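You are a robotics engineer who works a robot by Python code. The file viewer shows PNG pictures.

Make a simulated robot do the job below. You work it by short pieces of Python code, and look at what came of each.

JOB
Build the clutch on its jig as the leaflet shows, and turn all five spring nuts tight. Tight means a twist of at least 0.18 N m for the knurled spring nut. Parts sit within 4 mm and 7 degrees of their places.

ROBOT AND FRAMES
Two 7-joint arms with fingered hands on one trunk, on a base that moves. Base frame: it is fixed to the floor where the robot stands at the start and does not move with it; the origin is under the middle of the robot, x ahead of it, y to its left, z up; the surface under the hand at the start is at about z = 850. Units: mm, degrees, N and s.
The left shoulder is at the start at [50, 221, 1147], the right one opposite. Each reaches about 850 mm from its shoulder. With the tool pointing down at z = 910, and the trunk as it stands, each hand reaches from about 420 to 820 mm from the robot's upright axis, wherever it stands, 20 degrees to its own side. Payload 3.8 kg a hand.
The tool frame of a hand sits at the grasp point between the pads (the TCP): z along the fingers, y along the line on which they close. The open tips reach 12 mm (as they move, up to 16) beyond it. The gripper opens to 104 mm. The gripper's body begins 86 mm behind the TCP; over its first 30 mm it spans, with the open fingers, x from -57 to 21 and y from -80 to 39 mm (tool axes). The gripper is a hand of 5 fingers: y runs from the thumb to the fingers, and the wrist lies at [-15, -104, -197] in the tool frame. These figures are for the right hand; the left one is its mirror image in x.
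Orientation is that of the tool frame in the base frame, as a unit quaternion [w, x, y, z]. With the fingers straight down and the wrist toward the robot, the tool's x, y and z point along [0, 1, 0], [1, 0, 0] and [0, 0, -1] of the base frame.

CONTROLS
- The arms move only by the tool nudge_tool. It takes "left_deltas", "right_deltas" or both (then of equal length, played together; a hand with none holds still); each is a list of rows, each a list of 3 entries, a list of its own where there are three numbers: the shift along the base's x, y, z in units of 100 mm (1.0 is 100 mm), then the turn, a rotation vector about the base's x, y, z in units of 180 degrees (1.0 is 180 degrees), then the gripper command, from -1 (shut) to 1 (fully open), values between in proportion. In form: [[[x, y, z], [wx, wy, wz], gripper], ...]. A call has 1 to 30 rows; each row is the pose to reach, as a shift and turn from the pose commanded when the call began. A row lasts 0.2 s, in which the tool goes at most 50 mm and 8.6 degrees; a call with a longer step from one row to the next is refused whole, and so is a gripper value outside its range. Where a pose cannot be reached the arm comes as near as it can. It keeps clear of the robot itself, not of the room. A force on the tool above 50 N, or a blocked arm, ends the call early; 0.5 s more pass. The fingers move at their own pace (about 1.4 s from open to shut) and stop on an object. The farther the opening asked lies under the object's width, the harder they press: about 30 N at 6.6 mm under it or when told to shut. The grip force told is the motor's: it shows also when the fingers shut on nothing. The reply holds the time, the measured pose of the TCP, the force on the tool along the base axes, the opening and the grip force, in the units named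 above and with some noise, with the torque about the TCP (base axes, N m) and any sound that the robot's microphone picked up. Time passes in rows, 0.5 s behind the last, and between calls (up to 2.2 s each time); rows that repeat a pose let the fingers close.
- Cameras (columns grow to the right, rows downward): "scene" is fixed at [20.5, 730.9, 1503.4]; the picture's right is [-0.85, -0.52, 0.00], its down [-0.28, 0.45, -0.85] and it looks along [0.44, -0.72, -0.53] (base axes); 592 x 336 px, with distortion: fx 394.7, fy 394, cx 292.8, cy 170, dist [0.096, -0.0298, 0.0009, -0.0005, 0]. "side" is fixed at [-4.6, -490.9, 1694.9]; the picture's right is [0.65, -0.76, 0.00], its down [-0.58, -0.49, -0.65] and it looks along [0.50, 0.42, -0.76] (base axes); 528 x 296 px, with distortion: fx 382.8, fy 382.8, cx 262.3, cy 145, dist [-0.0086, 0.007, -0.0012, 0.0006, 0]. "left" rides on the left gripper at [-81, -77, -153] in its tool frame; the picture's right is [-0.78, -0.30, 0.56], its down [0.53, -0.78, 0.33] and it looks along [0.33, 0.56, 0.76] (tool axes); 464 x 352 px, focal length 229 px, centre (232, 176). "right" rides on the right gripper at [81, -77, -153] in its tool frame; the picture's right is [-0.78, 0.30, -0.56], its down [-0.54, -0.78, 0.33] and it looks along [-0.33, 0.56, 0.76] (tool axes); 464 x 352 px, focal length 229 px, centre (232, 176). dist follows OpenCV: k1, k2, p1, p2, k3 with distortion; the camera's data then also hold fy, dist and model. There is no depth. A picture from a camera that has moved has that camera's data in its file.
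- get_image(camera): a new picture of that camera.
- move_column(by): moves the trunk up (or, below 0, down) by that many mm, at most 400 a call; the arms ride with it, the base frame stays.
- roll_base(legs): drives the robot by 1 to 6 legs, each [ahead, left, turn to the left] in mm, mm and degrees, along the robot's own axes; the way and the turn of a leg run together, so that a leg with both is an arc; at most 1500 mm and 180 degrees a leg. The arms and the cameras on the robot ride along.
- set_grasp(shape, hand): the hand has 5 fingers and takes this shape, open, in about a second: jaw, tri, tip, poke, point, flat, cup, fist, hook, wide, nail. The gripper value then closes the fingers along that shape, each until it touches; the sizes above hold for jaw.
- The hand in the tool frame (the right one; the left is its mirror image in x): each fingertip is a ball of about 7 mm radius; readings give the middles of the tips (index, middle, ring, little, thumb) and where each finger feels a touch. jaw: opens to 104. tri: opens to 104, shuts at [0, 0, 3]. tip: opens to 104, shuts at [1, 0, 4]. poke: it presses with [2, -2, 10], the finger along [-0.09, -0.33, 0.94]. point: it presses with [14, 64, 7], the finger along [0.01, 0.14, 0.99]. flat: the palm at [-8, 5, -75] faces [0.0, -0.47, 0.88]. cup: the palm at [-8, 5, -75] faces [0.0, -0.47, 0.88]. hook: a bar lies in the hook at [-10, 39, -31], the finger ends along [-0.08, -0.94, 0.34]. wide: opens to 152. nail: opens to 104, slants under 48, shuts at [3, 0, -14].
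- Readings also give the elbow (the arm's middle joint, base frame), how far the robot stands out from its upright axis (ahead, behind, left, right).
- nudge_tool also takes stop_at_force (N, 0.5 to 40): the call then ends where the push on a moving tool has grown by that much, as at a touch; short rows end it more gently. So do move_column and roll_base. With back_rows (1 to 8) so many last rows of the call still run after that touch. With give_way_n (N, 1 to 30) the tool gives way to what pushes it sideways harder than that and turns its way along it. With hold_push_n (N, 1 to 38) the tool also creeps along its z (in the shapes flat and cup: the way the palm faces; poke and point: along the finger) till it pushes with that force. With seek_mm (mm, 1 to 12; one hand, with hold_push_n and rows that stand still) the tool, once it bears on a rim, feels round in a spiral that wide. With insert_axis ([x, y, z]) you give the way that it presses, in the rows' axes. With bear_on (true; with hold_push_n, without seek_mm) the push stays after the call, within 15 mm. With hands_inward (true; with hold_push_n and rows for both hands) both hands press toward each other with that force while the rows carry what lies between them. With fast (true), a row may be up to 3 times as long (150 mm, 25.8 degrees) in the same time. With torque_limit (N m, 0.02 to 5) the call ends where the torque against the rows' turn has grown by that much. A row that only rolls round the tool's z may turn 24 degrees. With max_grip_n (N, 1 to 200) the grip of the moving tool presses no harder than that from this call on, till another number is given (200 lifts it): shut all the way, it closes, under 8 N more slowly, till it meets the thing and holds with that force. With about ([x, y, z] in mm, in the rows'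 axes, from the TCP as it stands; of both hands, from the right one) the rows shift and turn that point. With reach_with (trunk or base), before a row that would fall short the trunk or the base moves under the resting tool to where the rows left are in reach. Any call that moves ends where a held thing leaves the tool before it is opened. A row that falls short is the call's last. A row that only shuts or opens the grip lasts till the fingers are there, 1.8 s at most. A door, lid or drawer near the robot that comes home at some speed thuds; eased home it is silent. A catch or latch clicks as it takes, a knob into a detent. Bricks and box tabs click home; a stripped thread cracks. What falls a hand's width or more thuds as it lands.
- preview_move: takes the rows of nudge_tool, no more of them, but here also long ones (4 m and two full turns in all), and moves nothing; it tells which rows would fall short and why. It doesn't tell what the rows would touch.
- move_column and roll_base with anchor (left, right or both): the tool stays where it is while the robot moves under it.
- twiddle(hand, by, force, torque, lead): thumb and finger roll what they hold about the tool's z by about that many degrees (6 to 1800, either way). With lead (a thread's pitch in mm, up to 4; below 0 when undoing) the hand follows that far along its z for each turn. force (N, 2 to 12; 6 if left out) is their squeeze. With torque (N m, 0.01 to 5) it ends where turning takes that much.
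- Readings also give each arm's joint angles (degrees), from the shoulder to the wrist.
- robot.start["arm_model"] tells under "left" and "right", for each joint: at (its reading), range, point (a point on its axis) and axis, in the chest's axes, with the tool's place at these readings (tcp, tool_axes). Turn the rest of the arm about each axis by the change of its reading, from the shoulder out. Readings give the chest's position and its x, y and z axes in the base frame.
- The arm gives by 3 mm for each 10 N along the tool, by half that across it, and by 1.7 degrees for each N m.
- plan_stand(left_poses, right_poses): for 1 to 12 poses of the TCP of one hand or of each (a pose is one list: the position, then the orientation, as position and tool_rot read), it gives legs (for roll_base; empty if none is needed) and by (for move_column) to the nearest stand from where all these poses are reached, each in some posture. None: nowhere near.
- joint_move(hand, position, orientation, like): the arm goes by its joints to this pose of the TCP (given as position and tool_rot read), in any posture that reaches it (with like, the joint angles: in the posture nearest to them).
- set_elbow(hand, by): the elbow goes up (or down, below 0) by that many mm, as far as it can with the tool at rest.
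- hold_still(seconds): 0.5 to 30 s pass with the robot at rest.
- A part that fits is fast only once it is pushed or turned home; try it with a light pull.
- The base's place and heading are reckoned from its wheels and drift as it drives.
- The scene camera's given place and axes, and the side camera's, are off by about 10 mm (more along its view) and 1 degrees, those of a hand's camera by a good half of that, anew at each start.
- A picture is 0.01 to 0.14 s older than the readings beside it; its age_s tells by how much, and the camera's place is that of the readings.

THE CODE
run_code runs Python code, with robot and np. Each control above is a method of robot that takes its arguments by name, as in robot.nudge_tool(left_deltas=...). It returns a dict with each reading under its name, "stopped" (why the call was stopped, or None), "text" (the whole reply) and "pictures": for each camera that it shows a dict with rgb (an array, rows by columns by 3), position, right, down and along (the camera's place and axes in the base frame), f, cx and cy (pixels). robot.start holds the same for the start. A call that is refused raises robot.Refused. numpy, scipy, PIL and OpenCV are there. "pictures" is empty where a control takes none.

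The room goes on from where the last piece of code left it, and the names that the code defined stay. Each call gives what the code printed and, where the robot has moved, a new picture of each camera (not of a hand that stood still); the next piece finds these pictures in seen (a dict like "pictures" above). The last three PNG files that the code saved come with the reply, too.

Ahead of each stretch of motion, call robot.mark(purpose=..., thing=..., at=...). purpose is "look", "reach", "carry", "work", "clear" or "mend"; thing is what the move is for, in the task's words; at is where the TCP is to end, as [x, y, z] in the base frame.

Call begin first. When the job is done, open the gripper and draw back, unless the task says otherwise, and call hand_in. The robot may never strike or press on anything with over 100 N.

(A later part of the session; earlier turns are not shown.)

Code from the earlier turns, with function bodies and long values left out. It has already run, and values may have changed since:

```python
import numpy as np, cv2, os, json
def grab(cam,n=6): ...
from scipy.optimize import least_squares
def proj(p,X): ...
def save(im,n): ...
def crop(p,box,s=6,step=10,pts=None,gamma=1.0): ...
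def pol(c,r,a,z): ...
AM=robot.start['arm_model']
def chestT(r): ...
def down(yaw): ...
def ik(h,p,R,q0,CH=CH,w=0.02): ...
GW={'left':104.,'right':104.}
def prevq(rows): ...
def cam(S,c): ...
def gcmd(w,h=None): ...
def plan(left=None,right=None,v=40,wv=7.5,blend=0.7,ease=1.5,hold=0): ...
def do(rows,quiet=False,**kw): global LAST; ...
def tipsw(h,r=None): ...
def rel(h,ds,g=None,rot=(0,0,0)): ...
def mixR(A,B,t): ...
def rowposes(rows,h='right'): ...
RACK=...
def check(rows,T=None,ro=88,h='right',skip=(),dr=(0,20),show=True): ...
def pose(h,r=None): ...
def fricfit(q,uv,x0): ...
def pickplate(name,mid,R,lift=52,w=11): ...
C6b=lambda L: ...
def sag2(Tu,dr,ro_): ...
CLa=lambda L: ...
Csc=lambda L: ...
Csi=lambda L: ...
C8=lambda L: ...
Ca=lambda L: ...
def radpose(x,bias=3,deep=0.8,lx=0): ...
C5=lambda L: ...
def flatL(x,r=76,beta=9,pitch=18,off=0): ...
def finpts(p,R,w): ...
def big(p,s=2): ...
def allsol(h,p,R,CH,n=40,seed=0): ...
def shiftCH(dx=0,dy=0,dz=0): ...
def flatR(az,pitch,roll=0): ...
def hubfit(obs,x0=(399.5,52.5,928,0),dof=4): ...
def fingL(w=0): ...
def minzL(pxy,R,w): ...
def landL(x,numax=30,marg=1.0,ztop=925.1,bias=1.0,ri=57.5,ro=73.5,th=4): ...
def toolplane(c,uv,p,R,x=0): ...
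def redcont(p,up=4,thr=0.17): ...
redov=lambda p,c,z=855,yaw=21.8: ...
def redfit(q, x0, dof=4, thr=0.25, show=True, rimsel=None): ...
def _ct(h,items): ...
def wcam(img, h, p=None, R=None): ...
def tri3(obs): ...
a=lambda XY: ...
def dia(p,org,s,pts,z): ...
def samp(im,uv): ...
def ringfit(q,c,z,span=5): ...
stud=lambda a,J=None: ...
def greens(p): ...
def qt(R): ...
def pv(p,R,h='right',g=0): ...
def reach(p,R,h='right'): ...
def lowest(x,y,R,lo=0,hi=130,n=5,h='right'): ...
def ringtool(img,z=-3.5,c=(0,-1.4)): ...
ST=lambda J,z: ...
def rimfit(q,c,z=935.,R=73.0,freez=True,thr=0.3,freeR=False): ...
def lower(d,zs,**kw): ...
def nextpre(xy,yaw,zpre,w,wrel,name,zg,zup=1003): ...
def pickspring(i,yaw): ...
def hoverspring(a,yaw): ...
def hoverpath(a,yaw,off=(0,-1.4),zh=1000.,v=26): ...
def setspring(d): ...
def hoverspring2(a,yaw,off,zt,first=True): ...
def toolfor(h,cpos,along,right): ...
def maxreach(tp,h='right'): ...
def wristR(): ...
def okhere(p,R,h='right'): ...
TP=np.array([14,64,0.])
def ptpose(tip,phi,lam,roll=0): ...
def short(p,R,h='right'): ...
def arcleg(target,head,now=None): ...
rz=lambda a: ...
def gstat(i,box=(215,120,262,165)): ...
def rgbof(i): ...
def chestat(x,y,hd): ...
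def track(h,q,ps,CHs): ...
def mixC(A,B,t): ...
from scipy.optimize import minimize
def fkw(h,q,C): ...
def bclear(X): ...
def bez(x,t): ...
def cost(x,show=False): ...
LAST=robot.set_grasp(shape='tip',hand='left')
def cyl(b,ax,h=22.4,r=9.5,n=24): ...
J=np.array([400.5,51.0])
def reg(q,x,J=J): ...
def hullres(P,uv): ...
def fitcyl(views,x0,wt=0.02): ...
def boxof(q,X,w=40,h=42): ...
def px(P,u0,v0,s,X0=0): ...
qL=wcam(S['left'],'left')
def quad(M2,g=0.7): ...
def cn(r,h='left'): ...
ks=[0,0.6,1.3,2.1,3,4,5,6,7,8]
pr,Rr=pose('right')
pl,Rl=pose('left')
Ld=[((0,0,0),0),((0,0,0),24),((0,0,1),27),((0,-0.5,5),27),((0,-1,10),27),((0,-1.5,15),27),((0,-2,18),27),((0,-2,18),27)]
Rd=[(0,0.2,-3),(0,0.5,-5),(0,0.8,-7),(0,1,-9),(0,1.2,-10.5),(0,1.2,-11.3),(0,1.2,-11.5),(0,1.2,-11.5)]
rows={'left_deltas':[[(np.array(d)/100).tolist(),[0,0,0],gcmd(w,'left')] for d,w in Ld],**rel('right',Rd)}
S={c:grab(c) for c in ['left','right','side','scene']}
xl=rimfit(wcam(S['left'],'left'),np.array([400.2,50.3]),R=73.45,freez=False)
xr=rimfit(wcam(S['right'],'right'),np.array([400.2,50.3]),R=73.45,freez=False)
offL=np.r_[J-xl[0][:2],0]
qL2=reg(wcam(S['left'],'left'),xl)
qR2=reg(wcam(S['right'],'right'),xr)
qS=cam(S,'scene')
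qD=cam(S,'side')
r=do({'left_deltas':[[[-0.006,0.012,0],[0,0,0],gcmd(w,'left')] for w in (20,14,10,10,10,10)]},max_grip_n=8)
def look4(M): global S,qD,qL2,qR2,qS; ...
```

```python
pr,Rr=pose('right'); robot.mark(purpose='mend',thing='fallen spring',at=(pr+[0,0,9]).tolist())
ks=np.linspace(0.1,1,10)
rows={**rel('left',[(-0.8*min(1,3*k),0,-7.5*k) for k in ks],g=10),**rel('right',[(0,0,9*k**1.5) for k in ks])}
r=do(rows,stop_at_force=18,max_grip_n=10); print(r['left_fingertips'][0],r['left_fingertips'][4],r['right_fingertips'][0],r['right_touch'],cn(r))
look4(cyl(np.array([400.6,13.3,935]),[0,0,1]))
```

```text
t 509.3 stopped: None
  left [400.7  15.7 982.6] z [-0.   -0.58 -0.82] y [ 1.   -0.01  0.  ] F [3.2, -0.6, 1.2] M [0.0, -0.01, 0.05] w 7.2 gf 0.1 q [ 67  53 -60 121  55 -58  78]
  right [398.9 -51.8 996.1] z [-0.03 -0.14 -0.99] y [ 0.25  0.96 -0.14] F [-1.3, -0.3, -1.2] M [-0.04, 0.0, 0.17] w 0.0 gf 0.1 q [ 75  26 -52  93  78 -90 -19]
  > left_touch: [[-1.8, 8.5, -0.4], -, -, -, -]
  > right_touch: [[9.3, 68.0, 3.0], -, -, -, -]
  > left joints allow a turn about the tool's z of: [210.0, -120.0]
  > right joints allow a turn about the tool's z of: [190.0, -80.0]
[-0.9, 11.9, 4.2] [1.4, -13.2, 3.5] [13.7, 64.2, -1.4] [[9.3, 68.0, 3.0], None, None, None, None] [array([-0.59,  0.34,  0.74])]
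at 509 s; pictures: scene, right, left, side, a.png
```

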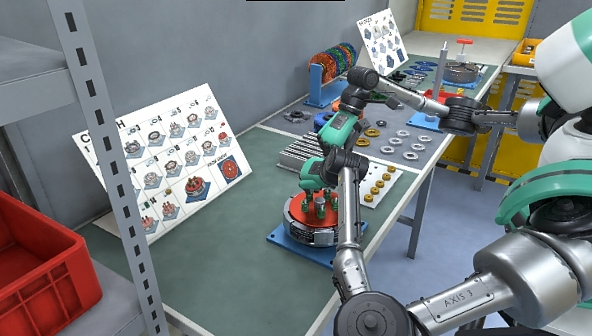

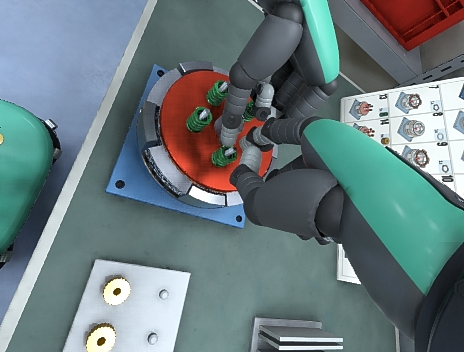

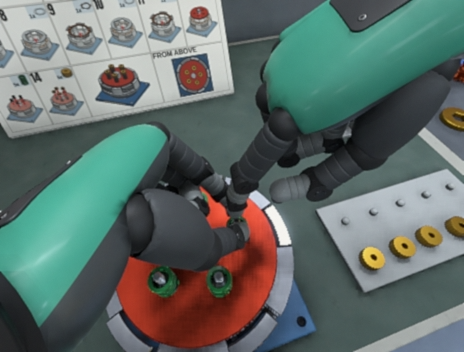

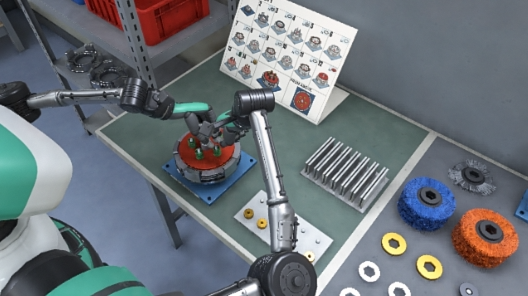

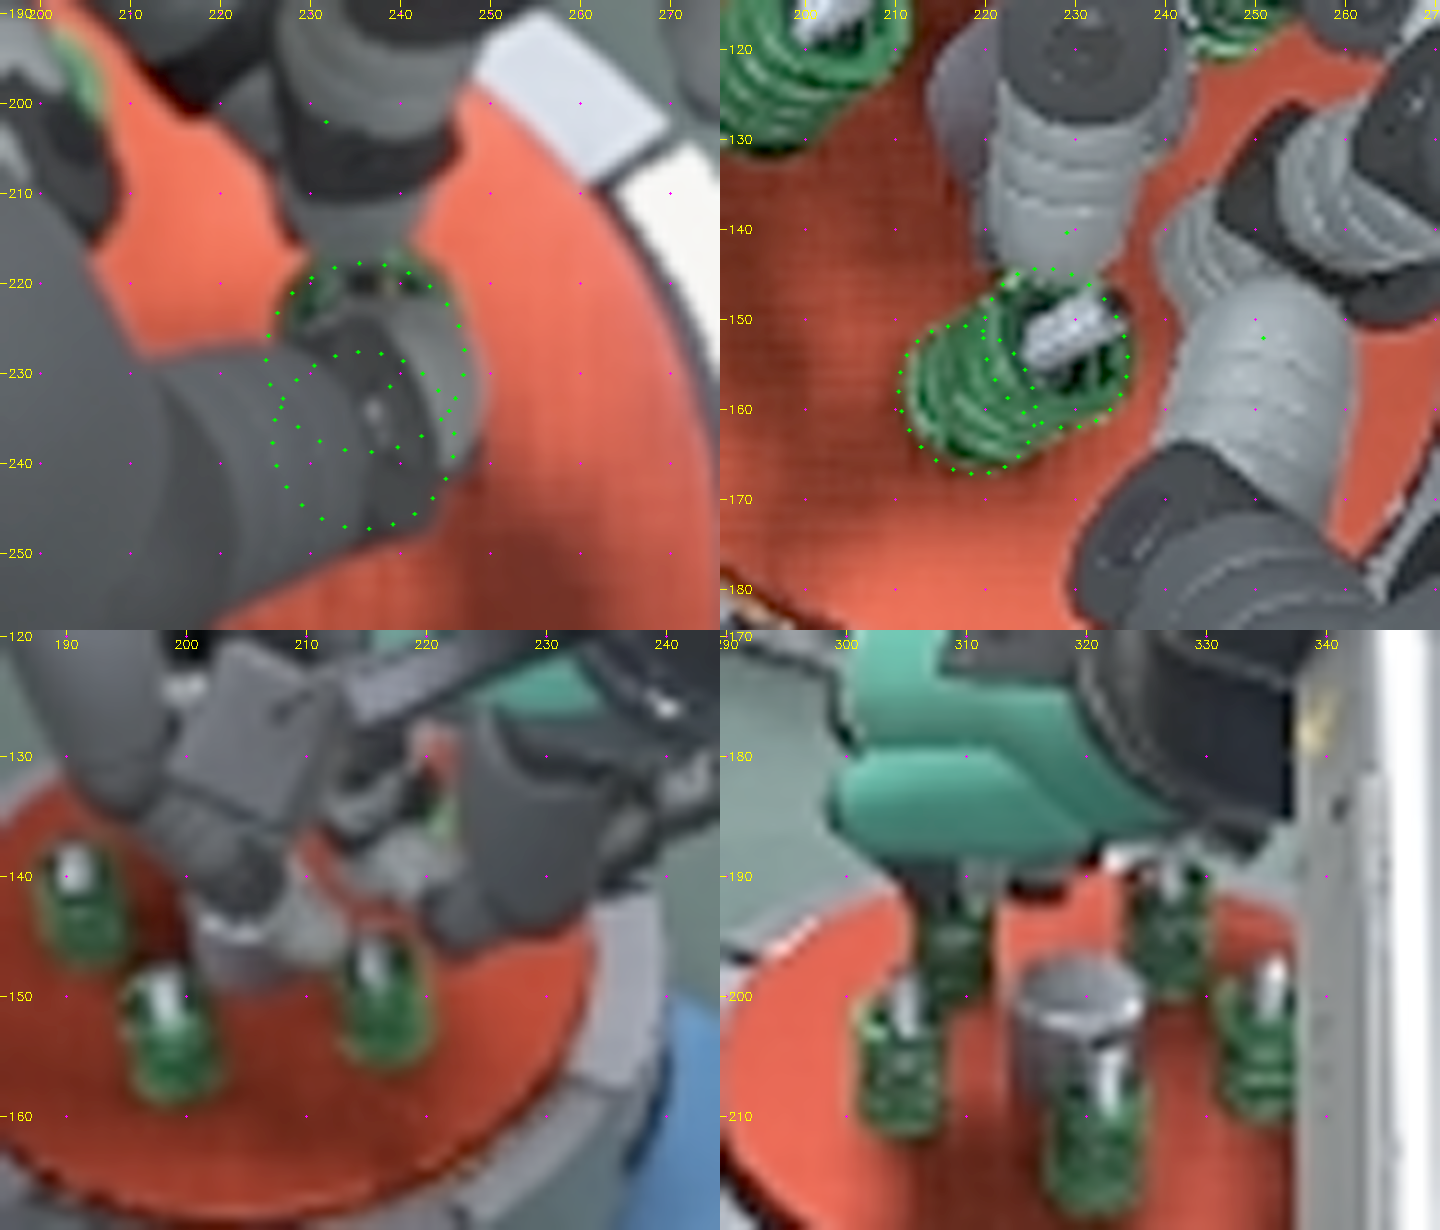

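```python
CH=chestT(LAST); pr,Rr=pose('right'); pl,Rl=pose('left')
NUT=np.array([(349.2,-140.6),(349.1,-184.7),(350.5,-225.5),(349.5,-272.7),(352,-325)])
for a,yaws in ((270,(0,)),(54,(-36,-20,-10)),(198,(108,95)),(342,(72,)),(126,(36,))):
    for yw in yaws:
        for dy in (0,-45):
            o=[x for x in allsol('right',[*stud(a,J),962],down(yw+dy),CH,14) if x[1][5]<0]
            print(a,yw+dy,[(round(x[0]),np.round(x[1]).tolist()) for x in o[:1]])
RO=flatR(270,9); pO=np.array([410,205,968.])
WL=[(pl-12*Rl[:,2]+[0,2,2],Rl,22,8),(pl+[0,45,48],mixR(Rl,RO,0.12),22,24),([406,150,1030],mixR(Rl,RO,0.6),20),(pO,RO,20)]
pre=np.array([*NUT[0],930.])
WR=[(pr+[0,-2,18],Rr,None,9),(pr+[-8,-30,38],mixR(Rr,down(0),0.15),None,24),([362,-130,995],mixR(Rr,down(0),0.7)),(pre,down(0))]
rows=plan(left=WL,right=WR,v=34,wv=7.5,blend=0.8,ease=2); prevq(rows)
for p,R in rowposes(rows)[::2]: print(np.round(p),np.round(p+R@TP))
print(check(rows,h='left',skip=tuple(RACK)))
```

```text
270 0 [(2, [36.0, -21.0, -28.0, 104.0, -24.0, -105.0, 21.0])]
270 -45 []
54 -36 []
54 -81 []
54 -20 [(1, [54.0, -22.0, -40.0, 80.0, -19.0, -110.0, 56.0])]
54 -65 [(1, [98.0, -20.0, -90.0, 47.0, 61.0, -114.0, 125.0])]
54 -10 [(1, [50.0, -22.0, -38.0, 84.0, -18.0, -106.0, 45.0])]
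54 -55 [(4, [116.0, -19.0, -115.0, 56.0, 92.0, -96.0, 124.0])]
198 108 [(24, [71.0, 12.0, -52.0, 82.0, 86.0, -91.0, -48.0])]
198 63 [(19, [50.0, 4.0, -35.0, 104.0, 43.0, -96.0, -9.0])]
198 95 [(24, [63.0, 11.0, -45.0, 89.0, 74.0, -91.0, -35.0])]
198 50 [(18, [49.0, 4.0, -37.0, 107.0, 34.0, -97.0, 4.0])]
342 72 [(25, [61.0, 3.0, -35.0, 81.0, 53.0, -90.0, -25.0])]
342 27 [(24, [61.0, 6.0, -47.0, 94.0, 29.0, -91.0, 27.0])]
126 36 [(2, [38.0, -21.0, -29.0, 101.0, -1.0, -100.0, -2.0])]
126 -9 [(1, [43.0, -22.0, -41.0, 94.0, -22.0, -111.0, 43.0])]
[18, 18] ['every row is in reach']
[399. -52. 998.] [401.  13. 989.]
[ 398.  -56. 1010.] [ 402.    9. 1001.]
[ 393.  -72. 1025.] [ 405.   -8. 1017.]
[ 386.  -90. 1026.] [ 409.  -30. 1019.]
[ 378. -104. 1016.] [ 413.  -49. 1010.]
[ 370. -117. 1005.] [ 415.  -70. 1001.]
[ 362. -128.  990.] [416. -91. 987.]
[ 356. -135.  962.] [ 416. -109.  961.]
[ 350. -140.  934.] [ 414. -124.  934.]
{('hand', 'studs'): (3, 0, 13)}
{('hand', 'studs'): (3, 0, 13)}
at 509 s; pictures: scene, side
```

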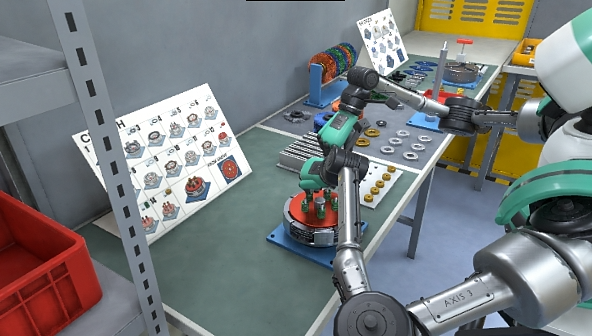

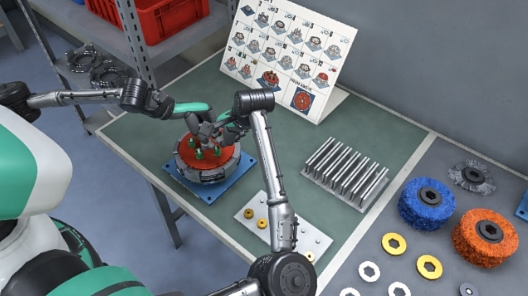

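```python
def bestm(h,p,R,C,q0=None):
    rg=np.array(AM[h]['range']); out=[]
    for q3 in (-10,-30,-50,-70,-90,-110):
      for q5 in (-20,40,100):
        q,e,pts=ik(h,np.array(p,float),R,np.array([50-q3*0.4,10,q3,95,q5,-85,0.]),C)
        if e<1 and q[5]<0: out.append((np.minimum(q-rg[:,0],rg[:,1]-q).min(),q,pts[3]))
    return max(out,key=lambda o:o[0]) if out else None
for a,yaws in ((270,(15,0,-20,-40)),(54,(140,125,110,0,-20,-36,-60)),(198,(108,70)),(342,(72,30)),(126,(36,10,-10))):
    for yw in yaws:
        o=bestm('right',[*stud(a,J),962],down(yw),CH); print(a,yw,None if o is None else (round(o[0]),np.round(o[1]).tolist(),np.round(o[2]).tolist()),short([*stud(a,J),1000],down(yw)))
```

```text
270 15 (38, [99.0, 25.0, -91.0, 106.0, 57.0, -75.0, 70.0], [217.0, -346.0, 1162.0]) 0
270 0 (40, [114.0, 19.0, -106.0, 104.0, 65.0, -74.0, 91.0], [217.0, -314.0, 1228.0]) 0
270 -20 (31, [116.0, 11.0, -108.0, 98.0, 70.0, -84.0, 108.0], [221.0, -275.0, 1239.0]) 0
270 -40 (22, [117.0, 3.0, -109.0, 89.0, 79.0, -93.0, 123.0], [221.0, -237.0, 1243.0]) 0
54 140 None ('the arm is stretched', 10.0)
54 125 (18, [95.0, -5.0, -82.0, 37.0, 118.0, -89.0, -83.0], [230.0, -191.0, 1146.0]) 0
54 110 (27, [93.0, 4.0, -81.0, 54.0, 114.0, -77.0, -64.0], [234.0, -238.0, 1137.0]) 0
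54 0 (30, [102.0, 7.0, -94.0, 88.0, 58.0, -81.0, 84.0], [234.0, -251.0, 1177.0]) 0
54 -20 (22, [104.0, -1.0, -96.0, 80.0, 61.0, -92.0, 101.0], [232.0, -213.0, 1185.0]) ('the arm would meet the', 7.0)
54 -36 (16, [105.0, -7.0, -98.0, 71.0, 65.0, -99.0, 112.0], [226.0, -181.0, 1186.0]) ('the arm would meet the', 17.0)
54 -60 (5, [104.0, -18.0, -100.0, 52.0, 73.0, -108.0, 125.0], [210.0, -129.0, 1182.0]) ('the arm would meet the', 28.0)
198 108 (44, [93.0, 21.0, -83.0, 82.0, 113.0, -70.0, -52.0], [223.0, -325.0, 1135.0]) 0
198 70 (43, [79.0, 26.0, -69.0, 101.0, 76.0, -68.0, -1.0], [204.0, -352.0, 1079.0]) 0
342 72 (45, [97.0, 22.0, -88.0, 81.0, 98.0, -56.0, -16.0], [223.0, -329.0, 1151.0]) 0
342 30 (45, [97.0, 22.0, -89.0, 94.0, 63.0, -64.0, 48.0], [223.0, -328.0, 1153.0]) 0
126 36 (42, [97.0, 19.0, -89.0, 101.0, 62.0, -66.0, 52.0], [227.0, -313.0, 1154.0]) 0
126 10 (35, [102.0, 12.0, -93.0, 99.0, 57.0, -80.0, 81.0], [233.0, -277.0, 1174.0]) 0
126 -10 (25, [116.0, 2.0, -106.0, 94.0, 70.0, -81.0, 104.0], [223.0, -231.0, 1238.0]) ('the arm would meet the', 10.0)
at 509 s; pictures: scene, side
```

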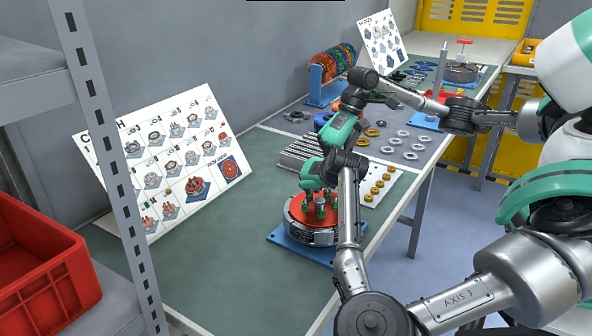

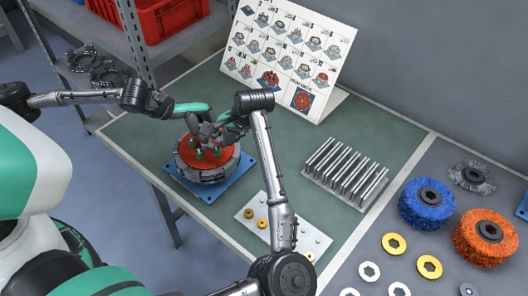

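```python
pre=np.array([*NUT[0],915.])
WR=[(pr+[0,-2,18],Rr,None,9),(pr+[-8,-30,38],mixR(Rr,down(0),0.15),None,24),([362,-130,990],mixR(Rr,down(0),0.7)),(pre,down(0))]
rows=plan(left=WL,right=WR,v=34,wv=7.5,blend=0.8,ease=2)
robot.mark(purpose='reach',thing='first spring nut',at=[*NUT[0].tolist(),869])
r=do(rows,max_grip_n=200)
LAST=robot.set_grasp(shape='tip',hand='right'); GW['right']=104; print(LAST['right_fingertips'],LAST['right_position'])
S={c:grab(c) for c in ['left','right']}; qR=wcam(S['right'],'right')
save(crop(qR,(130,150,330,330),5,10,pts=proj(qR,np.vstack([pol(c,12.8,np.arange(0,360,20),870.) for c in NUT]))),'a.png')
```

```text
t 513.3 stopped: None
  left [407.9 205.1 968.3] z [ 0.   -0.99 -0.15] y [-0.    0.15 -0.99] F [0.0, 0.2, 0.3] M [-0.02, 0.0, -0.02] w 19.1 gf 0.0 q [ 61  65 -50  87 118 -82 105]
  right [ 350.2 -140.3  916.3] z [ 0.01  0.01 -1.  ] y [ 1.   -0.01  0.01] F [-0.7, -0.6, -0.1] M [-0.02, 0.0, -0.02] w 95.8 gf 0.1 q [ 55  47 -55 129  34 -93  64]
  > left joints allow a turn about the tool's z of: [190.0, -60.0]
  > right joints allow a turn about the tool's z of: [100.0, -230.0]
[[1.8, 58.3, 1.8], [-8.6, -4.7, -47.6], [-25.3, -8.7, -55.9], [-36.4, -8.9, -63.1], [1.1, -55.9, 3.4]] [350.2, -140.3, 916.6]
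at 514 s; pictures: scene, right, left, side, a.png
```

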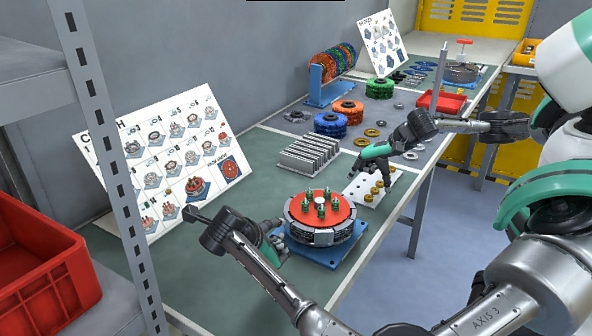

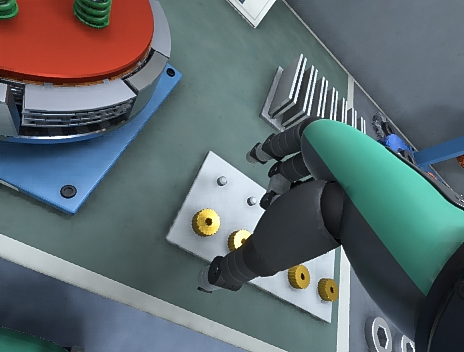

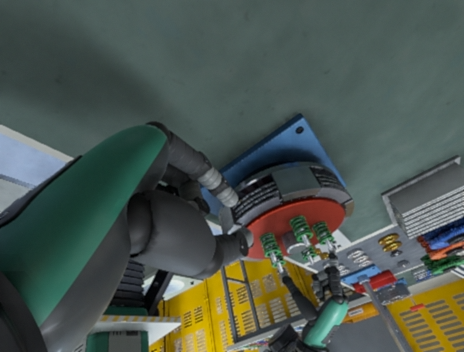

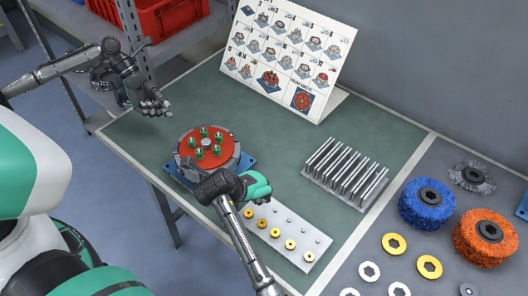

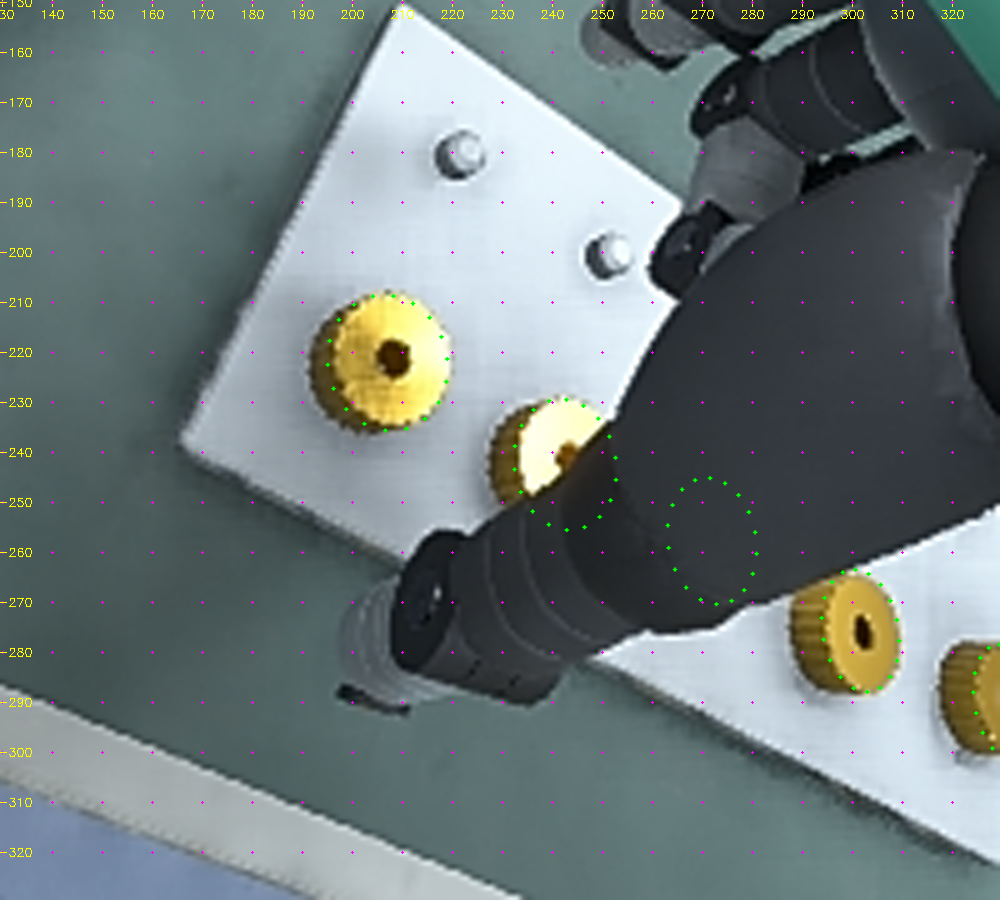

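```python
from scipy.ndimage import map_coordinates
def yel(q):
    f=q['rgb'].astype(float); return f
def holefit(q,c,z,span=3,r=3.6):
    f=q['rgb'].astype(float); g=f[...,0]+f[...,1]; A=np.arange(0,360,15)
    def sc(c):
        on=np.vstack([pol(c,r_,A,z) for r_ in(r+1.3,r+2.2)]); off=np.vstack([pol(c,r_,A,z) for r_ in(r-2.4,r-1.2)])
        return -(np.log(samp(g,proj(q,on))+20).mean()-np.log(samp(g,proj(q,off))+20).mean())
    G=[np.array(c[:2])+[i,j] for i in np.arange(-span,span+.1,1) for j in np.arange(-span,span+.1,1)]; c0=min(G,key=sc)
    s=minimize(sc,c0,method='Nelder-Mead',options=dict(xatol=.02,fatol=.001,initial_simplex=[c0,c0+[.6,0],c0+[0,.6]])); return s.x,round(-s.fun,2)
c,s_=holefit(qR,NUT[0],870.); print(c,s_)
def nutM(c,zt,h=10,r=12.8,n=24): return np.vstack([pol(c,r,np.arange(0,360,360/n),zt),pol(c,r,np.arange(0,360,360/n),zt-h),pol(c,3.7,np.arange(0,360,45),zt)])
a=crop(qR,(183,198,231,246),14,10,pts=proj(qR,nutM(c,870.)))
pr,Rr=pose('right'); Rs=down(0); tgt=np.array([c[0],c[1]-0.2,877.])
r=do(plan(right=[(pr*[1,1,0]+[0,0,905],Rs,50,5),(tgt,Rs,35,10)],ease=1.5,hold=1)); print(r['right_fingertips'])
S['right']=grab('right'); qR=wcam(S['right'],'right'); c2,s_=holefit(qR,c,870.); print(c2,s_)
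save(np.hstack([a,crop(qR,(203,188,251,236),14,10,pts=proj(qR,np.vstack([nutM(c2,870.),tipsw('right')[[0,4]]])))]),'a.png')
```

```text
[ 349.93 -141.39] 1.32
t 516.3 stopped: None
  right [ 349.6 -141.8  875.4] z [-0. -0. -1.] y [ 1. -0. -0.] F [-0.1, -0.4, 0.2] M [0.02, 0.02, 0.02] w 33.8 gf 0.1 q [ 51  47 -58 128  29 -88  64]
  > right joints allow a turn about the tool's z of: [100.0, -230.0]
[[1.1, 22.5, 4.7], [-8.6, -4.7, -47.6], [-24.9, -7.3, -55.9], [-36.4, -8.6, -61.7], [0.2, -24.0, 2.4]]
[ 347.48 -141.29] 0.28
at 516 s; pictures: scene, right, side, a.png
```

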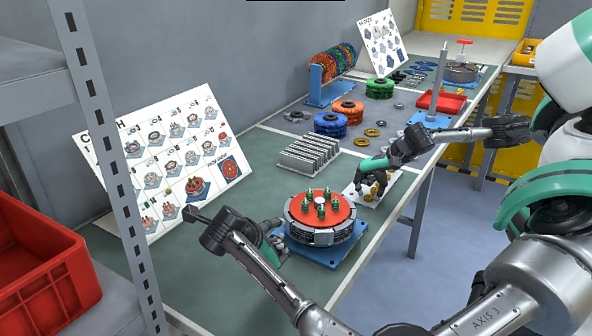

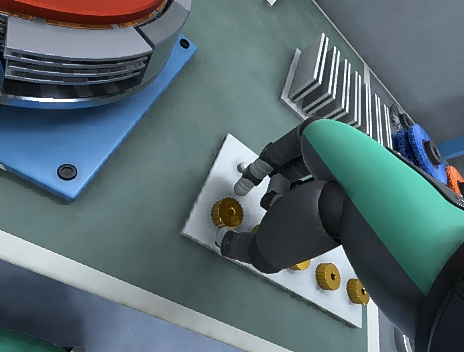

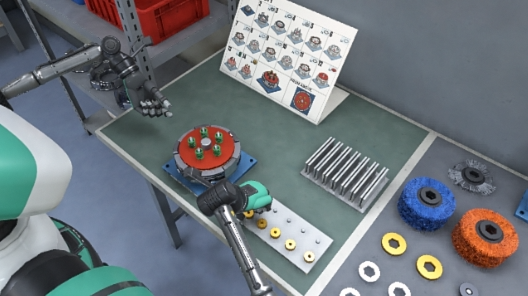

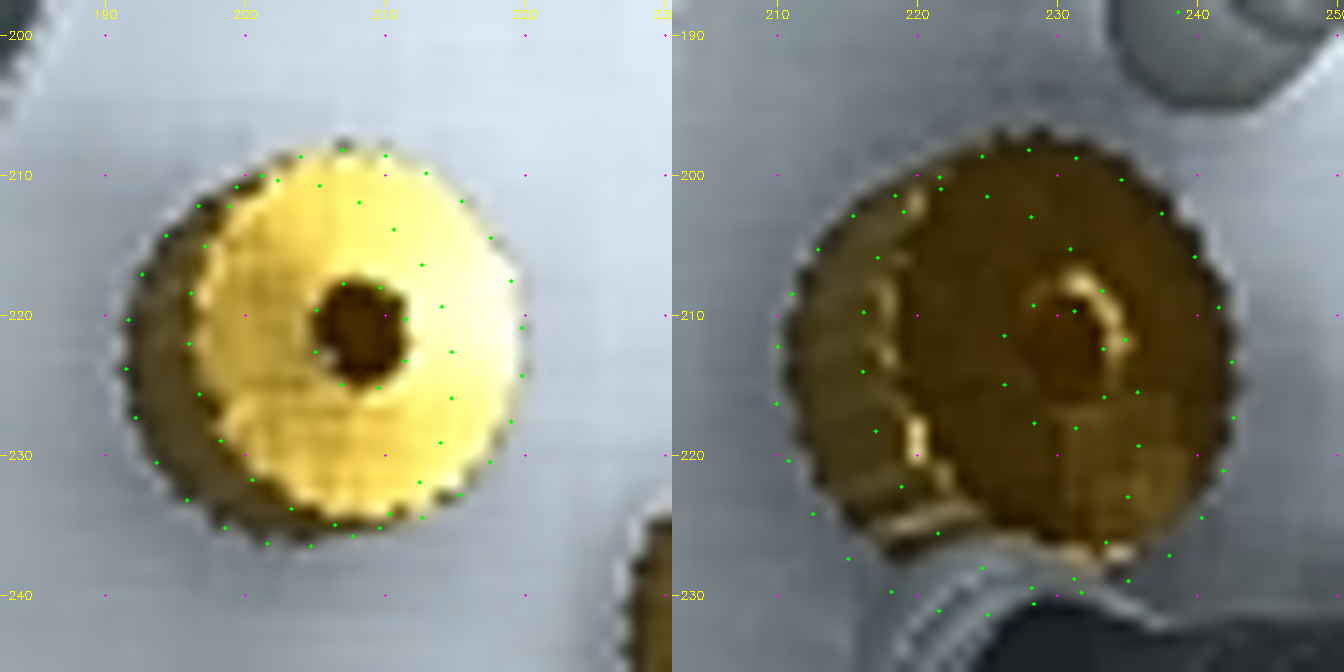

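```python
def nutpts(q,X,w=26,thr=None):
    u,v=np.round(proj(q,np.array([X]))[0]).astype(int); u0,v0=max(0,u-w),max(0,v-w)
    f=cv2.resize(q['rgb'][v0:v+w,u0:u+w].astype(np.float32),None,fx=6,fy=6,interpolation=cv2.INTER_CUBIC)
    R_,G_,B_=f[...,0],f[...,1],f[...,2]
    m=((G_-B_)/(G_+B_+25)>(thr or 0.11))&(R_>G_*0.98)&(R_<G_*1.62)
    m=cv2.morphologyEx(m.astype(np.uint8),cv2.MORPH_OPEN,np.ones((7,7),np.uint8))
    n,lab,st,ce=cv2.connectedComponentsWithStats(m); k=1+np.argmin([np.linalg.norm(ce[i]-[(u-u0)*6,(v-v0)*6])+(1e3 if st[i,4]<1500 else 0) for i in range(1,n)])
    cs,_=cv2.findContours((lab==k).astype(np.uint8),cv2.RETR_EXTERNAL,cv2.CHAIN_APPROX_NONE); c=max(cs,key=len)[::4,0].astype(float)
    return (c+0.5)/6-0.5+[u0,v0]
def nutfit(q,c,zt,h=10.,r=None,uv=None,w=26):
    uv=nutpts(q,[*c,zt-h/2],w) if uv is None else uv
    def res(x,uv): return hullres(proj(q,nutM(x[:2],zt,h,x[2] if r is None else r,48)[:96]),uv)
    x=np.array([*c,12.8])
    for tol in (4,1.5,0.9):
        e=res(x,uv); sel=uv[np.abs(e)<tol]
        x=least_squares(lambda x:np.r_[res(x,sel),2*(x[2]-12.8)],x,loss='cauchy',f_scale=0.4).x
    return x,len(sel),len(uv),sel
x,n,N,sel=nutfit(qR,c,870.); print(np.round(x,2),n,N)
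pr,Rr=pose('right'); print('in tool',np.round(Rr.T@(np.r_[x[:2],865]-pr),2))
save(np.hstack([crop(qR,(203,188,251,236),14,10,pts=sel),crop(qR,(203,188,251,236),14,10,pts=proj(qR,nutM(x[:2],870.,r=x[2])))]),'a.png')
```

```text
[ 348.91 -141.19   12.13] 126 151
in tool [ 0.63 -0.65 10.4 ]
at 516 s; pictures: a.png
```

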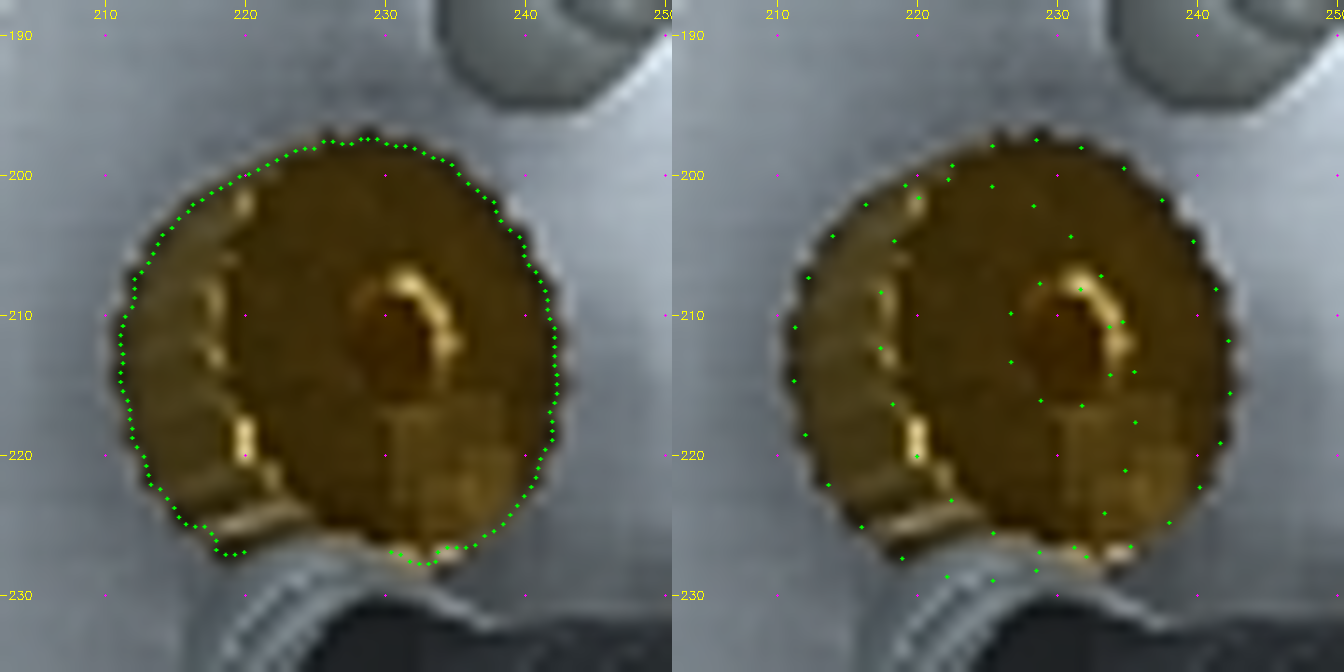

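```python
r=do(rel('right',[(0,0,-z) for z in (1.5,3,4,5,6,7,8,9)],g=33),stop_at_force=1.8); print(r['right_fingertips'])
S['right']=grab('right'); qR=wcam(S['right'],'right'); pr,Rr=pose('right')
x,n,N,sel=nutfit(qR,x[:2],870.); print(np.round(x,2),n,N,'in tool',np.round(Rr.T@(np.r_[x[:2],865]-pr),2))
save(crop(qR,(205,180,265,240),12,10,pts=proj(qR,nutM(x[:2],870.,r=x[2]))),'a.png')
```

```text
t 518.3 stopped: stopped in row 7 (right hand): the force on the tool changed by as much as was asked; the commanded pose now lies on the row's line, as far along as the tool got
  right [ 349.8 -142.4  869.9] z [-0. -0. -1.] y [ 1. -0. -0.] F [-0.1, -0.8, 1.2] M [0.0, -0.03, 0.01] w 32.0 gf 0.0 q [ 50  47 -58 127  29 -88  64]
  > right_touch: [[3.0, 24.8, 11.6], -, -, -, -]
  > right joints allow a turn about the tool's z of: [100.0, -230.0]
  > stopped in row 7 (right hand): the force on the tool changed by as much as was asked; the commanded pose now lies on the row's line, as far along as the tool got
[[-0.9, 22.6, 3.8], [-8.6, -4.7, -47.6], [-25.2, -7.4, -54.7], [-35.5, -7.6, -62.2], [0.2, -24.0, 2.4]]
[ 349.31 -141.37   12.31] 146 146 in tool [ 1.04 -0.49  4.9 ]
at 518 s; pictures: scene, right, side, a.png
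```

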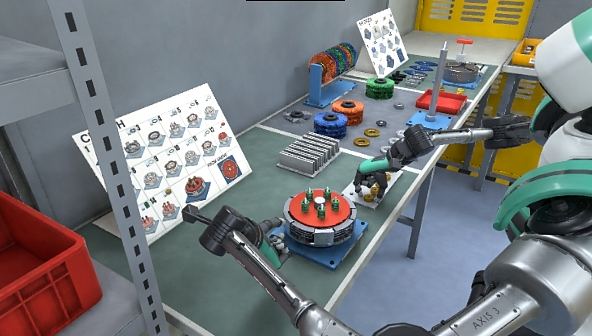

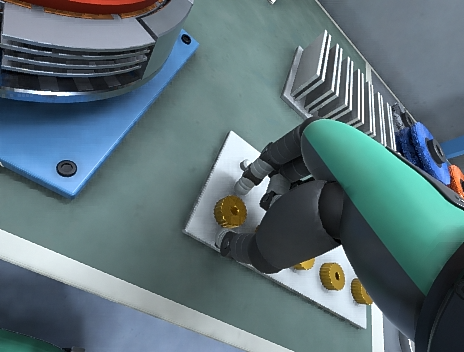

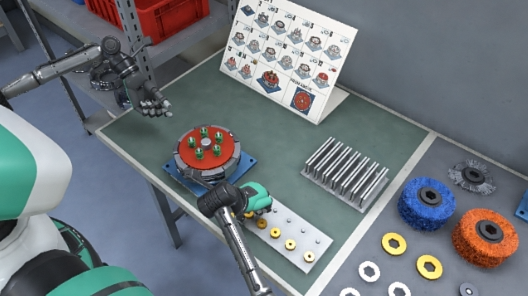

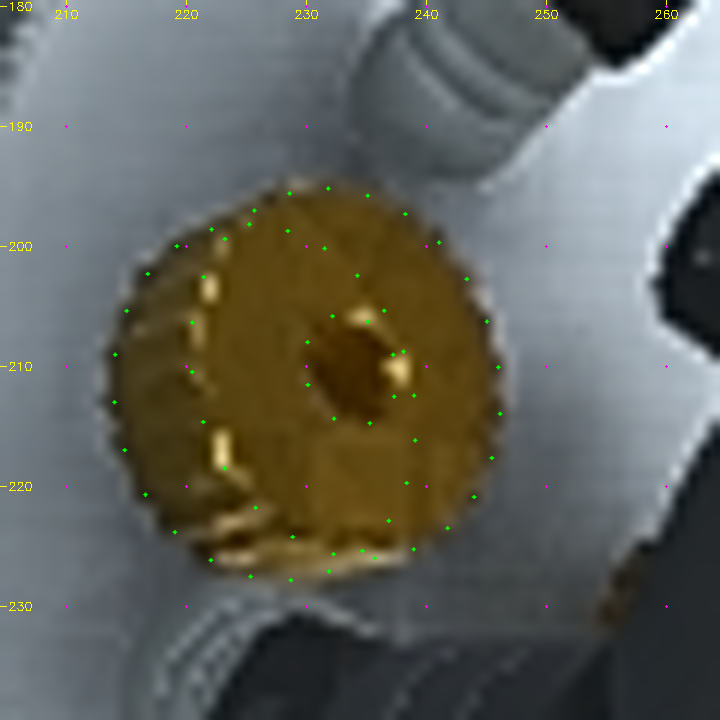

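```python
def nuttool(img,zt=0.,c=(0.5,0.),r=None):
    qq=wcam(img,'right',np.array([0,0,1000.]),down(0)); x,n,N,sel=nutfit(qq,[c[1],c[0]],1000-zt,r=r); return np.round([x[1],x[0],x[2]],2),n,N,qq,x
r=do(rel('right',[(0,0.3,0.6)]*5,g=0),max_grip_n=4); print(r['right_fingertips'][0],r['right_fingertips'][4],cn(r,'right'))
i0=grab('right'); print(nuttool(i0,0.8)[:3])
robot.mark(purpose='carry',thing='first spring nut',at=[*stud(270,J).tolist(),980])
r=do(rel('right',[(0,0,z) for z in (2,6,12,18)],g=0)); print(r['right_fingertips'][0],r['right_fingertips'][4],cn(r,'right'))
i1=grab('right'); o=nuttool(i1,0.8); print(o[:3])
save(np.hstack([crop(i,(205,180,265,240),12,10,pts=proj(o[3],nutM(o[4][:2],1000-0.8,r=o[4][2]))) for i in (i0,i1)]),'a.png')
```

```text
t 520.0 stopped: None
  right [ 349.3 -142.6  870.4] z [-0. -0. -1.] y [ 1. -0. -0.] F [-1.3, -0.5, -0.3] M [-0.03, 0.0, 0.05] w 20.7 gf 4.1 q [ 50  48 -58 127  29 -88  64]
  > left_mean force: [-0.39, 0.11, -0.06]
  > right_mean force: [0.0, 0.16, -0.3]
  > right_touch: [[0.9, 13.3, 4.4], -, -, -, [0.5, -13.0, 3.0]]
  > right joints allow a turn about the tool's z of: [100.0, -230.0]
[0.9, 17.3, 4.0] [-0.6, -18.7, 3.2] [array([-1. ,  0. , -0.1]), array([0.98, 0.19, 0.03])]
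(array([ 1.61,  0.9 , 12.21]), 121, 142)
t 521.3 stopped: None
  right [ 349.  -143.3  889.1] z [-0. -0. -1.] y [ 1. -0. -0.] F [0.2, -0.3, -0.3] M [-0.02, -0.01, -0.01] w 20.5 gf 3.9 q [ 52  47 -56 128  31 -90  64]
  > right_touch: [[0.6, 12.7, 4.7], -, -, -, [0.6, -13.2, 2.9]]
  > right joints allow a turn about the tool's z of: [100.0, -230.0]
[0.9, 17.3, 4.0] [-0.6, -18.7, 3.2] [array([-0.99, -0.06, -0.15]), array([0.98, 0.21, 0.05])]
(array([ 1.89,  0.81, 11.88]), 120, 141)
at 521 s; pictures: scene, right, side, a.png
```

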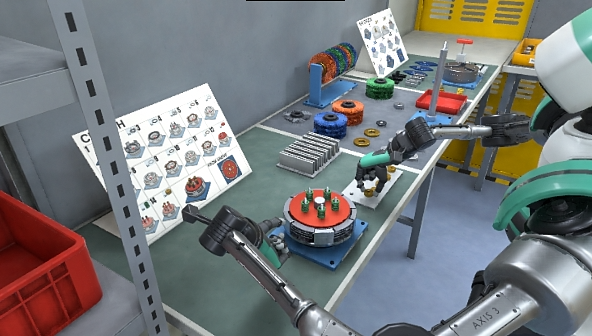

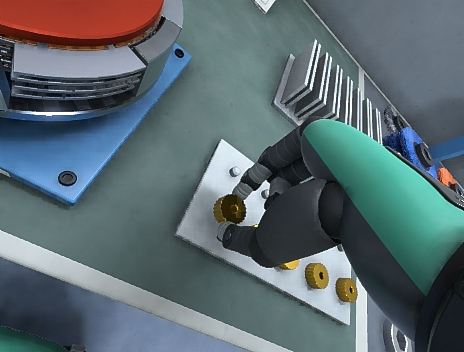

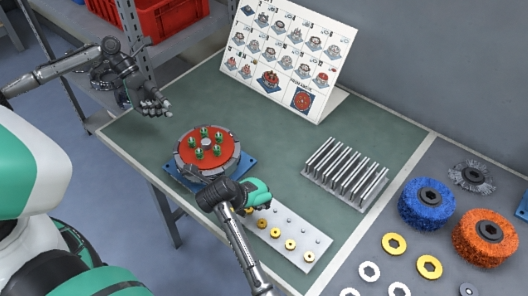

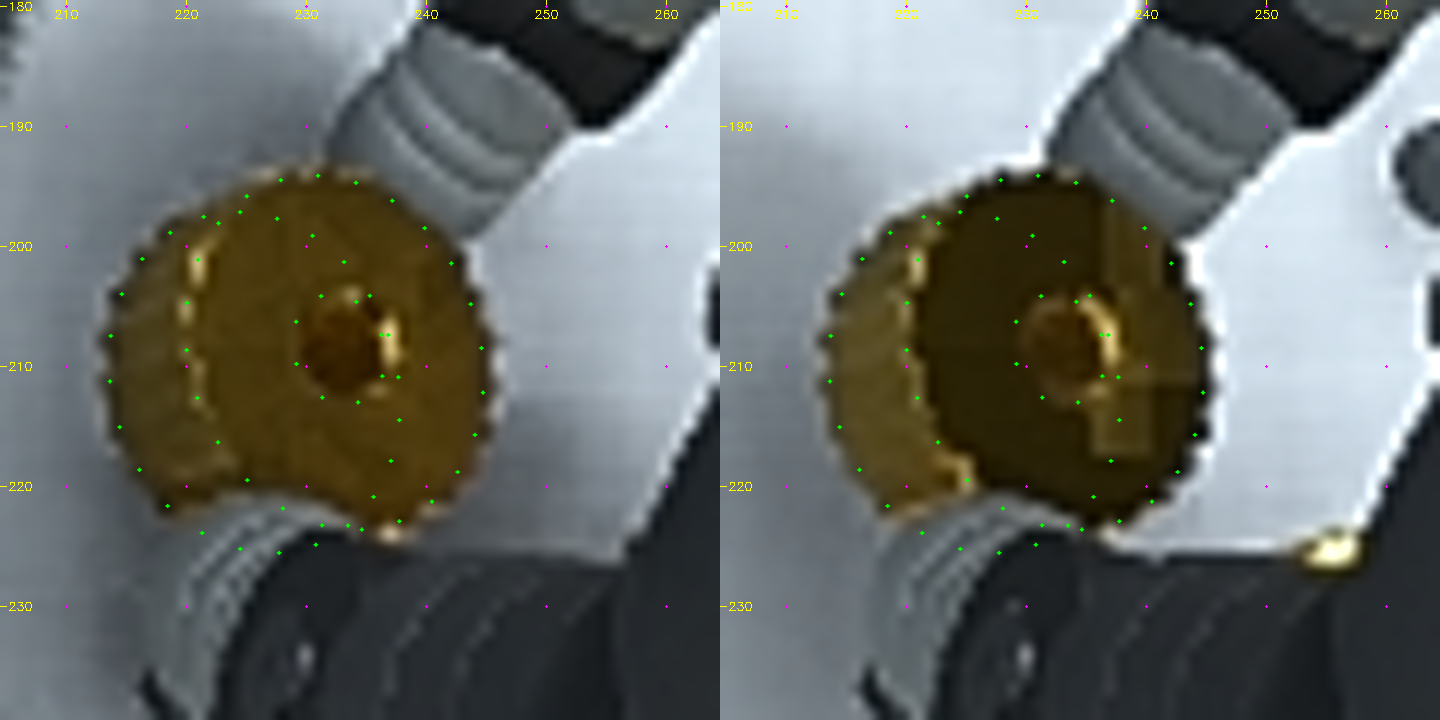

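```python
ZT=2.1
off=nuttool(i1,ZT)[0][:2]; print(off)
def carry(a,yaw,off,zh=1007,v=28):
    pr,Rr=pose('right'); Rd=down(yaw); ph=np.array([*(stud(a,J)+[0.5,-0.8]-Rd[:2,:2]@off),zh])
    y1=max(pr[1]+35,-130)
    rows=plan(right=[(pr+[4,10,36],mixR(Rr,Rd,0.1),0),([375,min(y1,-95),972],mixR(Rr,Rd,0.45),0),([395,-50,1010],mixR(Rr,Rd,0.75),0),(ph+[0,-6,6],Rd,0),(ph,Rd,0,10)],v=v,wv=6,blend=0.9,ease=2)
    return do(rows)
def hoverlook(a,off):
    global S,qR,qL
    S={c:grab(c,6) for c in ['left','right']}; qR=wcam(S['right'],'right'); qL=wcam(S['left'],'left'); pr,Rr=pose('right')
    o=nuttool(S['right'],ZT,off); e=o[0][:2]; x,n,m=rimfit(qR,J,R=73.45,freez=False); Jr=x[:2]; d=stud(a,Jr)-(pr[:2]+Rr[:2,:2]@e+Rr[:2,2]*12)
    print('in tool',o[:3],'hub',np.round(x[:2],1),n,m,'shift',np.round(d,1))
    X=[*stud(a,J),980]
    save(np.hstack([crop(qR,(185,175,265,255),9,10,pts=proj(qR,np.vstack([ST(Jr,970.5),nutM(pr[:2]+Rr[:2,:2]@e,pr[2]-ZT)]))),crop(qL,boxof(qL,X,40,40),9,10,pts=proj(qL,np.array([[*stud(a,J),z] for z in (948.5,957.4,970.5,pr[2]-12,pr[2]-2)])))]),'a.png')
    return d,e,Jr
r=carry(270,8,off); d,e,Jr=hoverlook(270,off)
```

```text
[1.24 1.48]
t 523.7 stopped: None
  right [ 400.9   11.8 1007.9] z [ 0.   -0.01 -1.  ] y [0.99 0.14 0.  ] F [0.5, 0.6, -0.6] M [0.03, -0.01, 0.01] w 20.5 gf 3.6 q [  75   15  -59  104   37 -102   58]
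  > right_touch: [[1.0, 12.9, 3.7], -, -, -, [0.8, -12.8, 3.3]]
  > right joints allow a turn about the tool's z of: [120.0, -150.0]
in tool (array([ 0.65,  1.93, 11.71]), 111, 164) hub [401.1  50.5] 313 0.39 shift [-1.5  0.2]
at 524 s; pictures: scene, right, side, a.png
```

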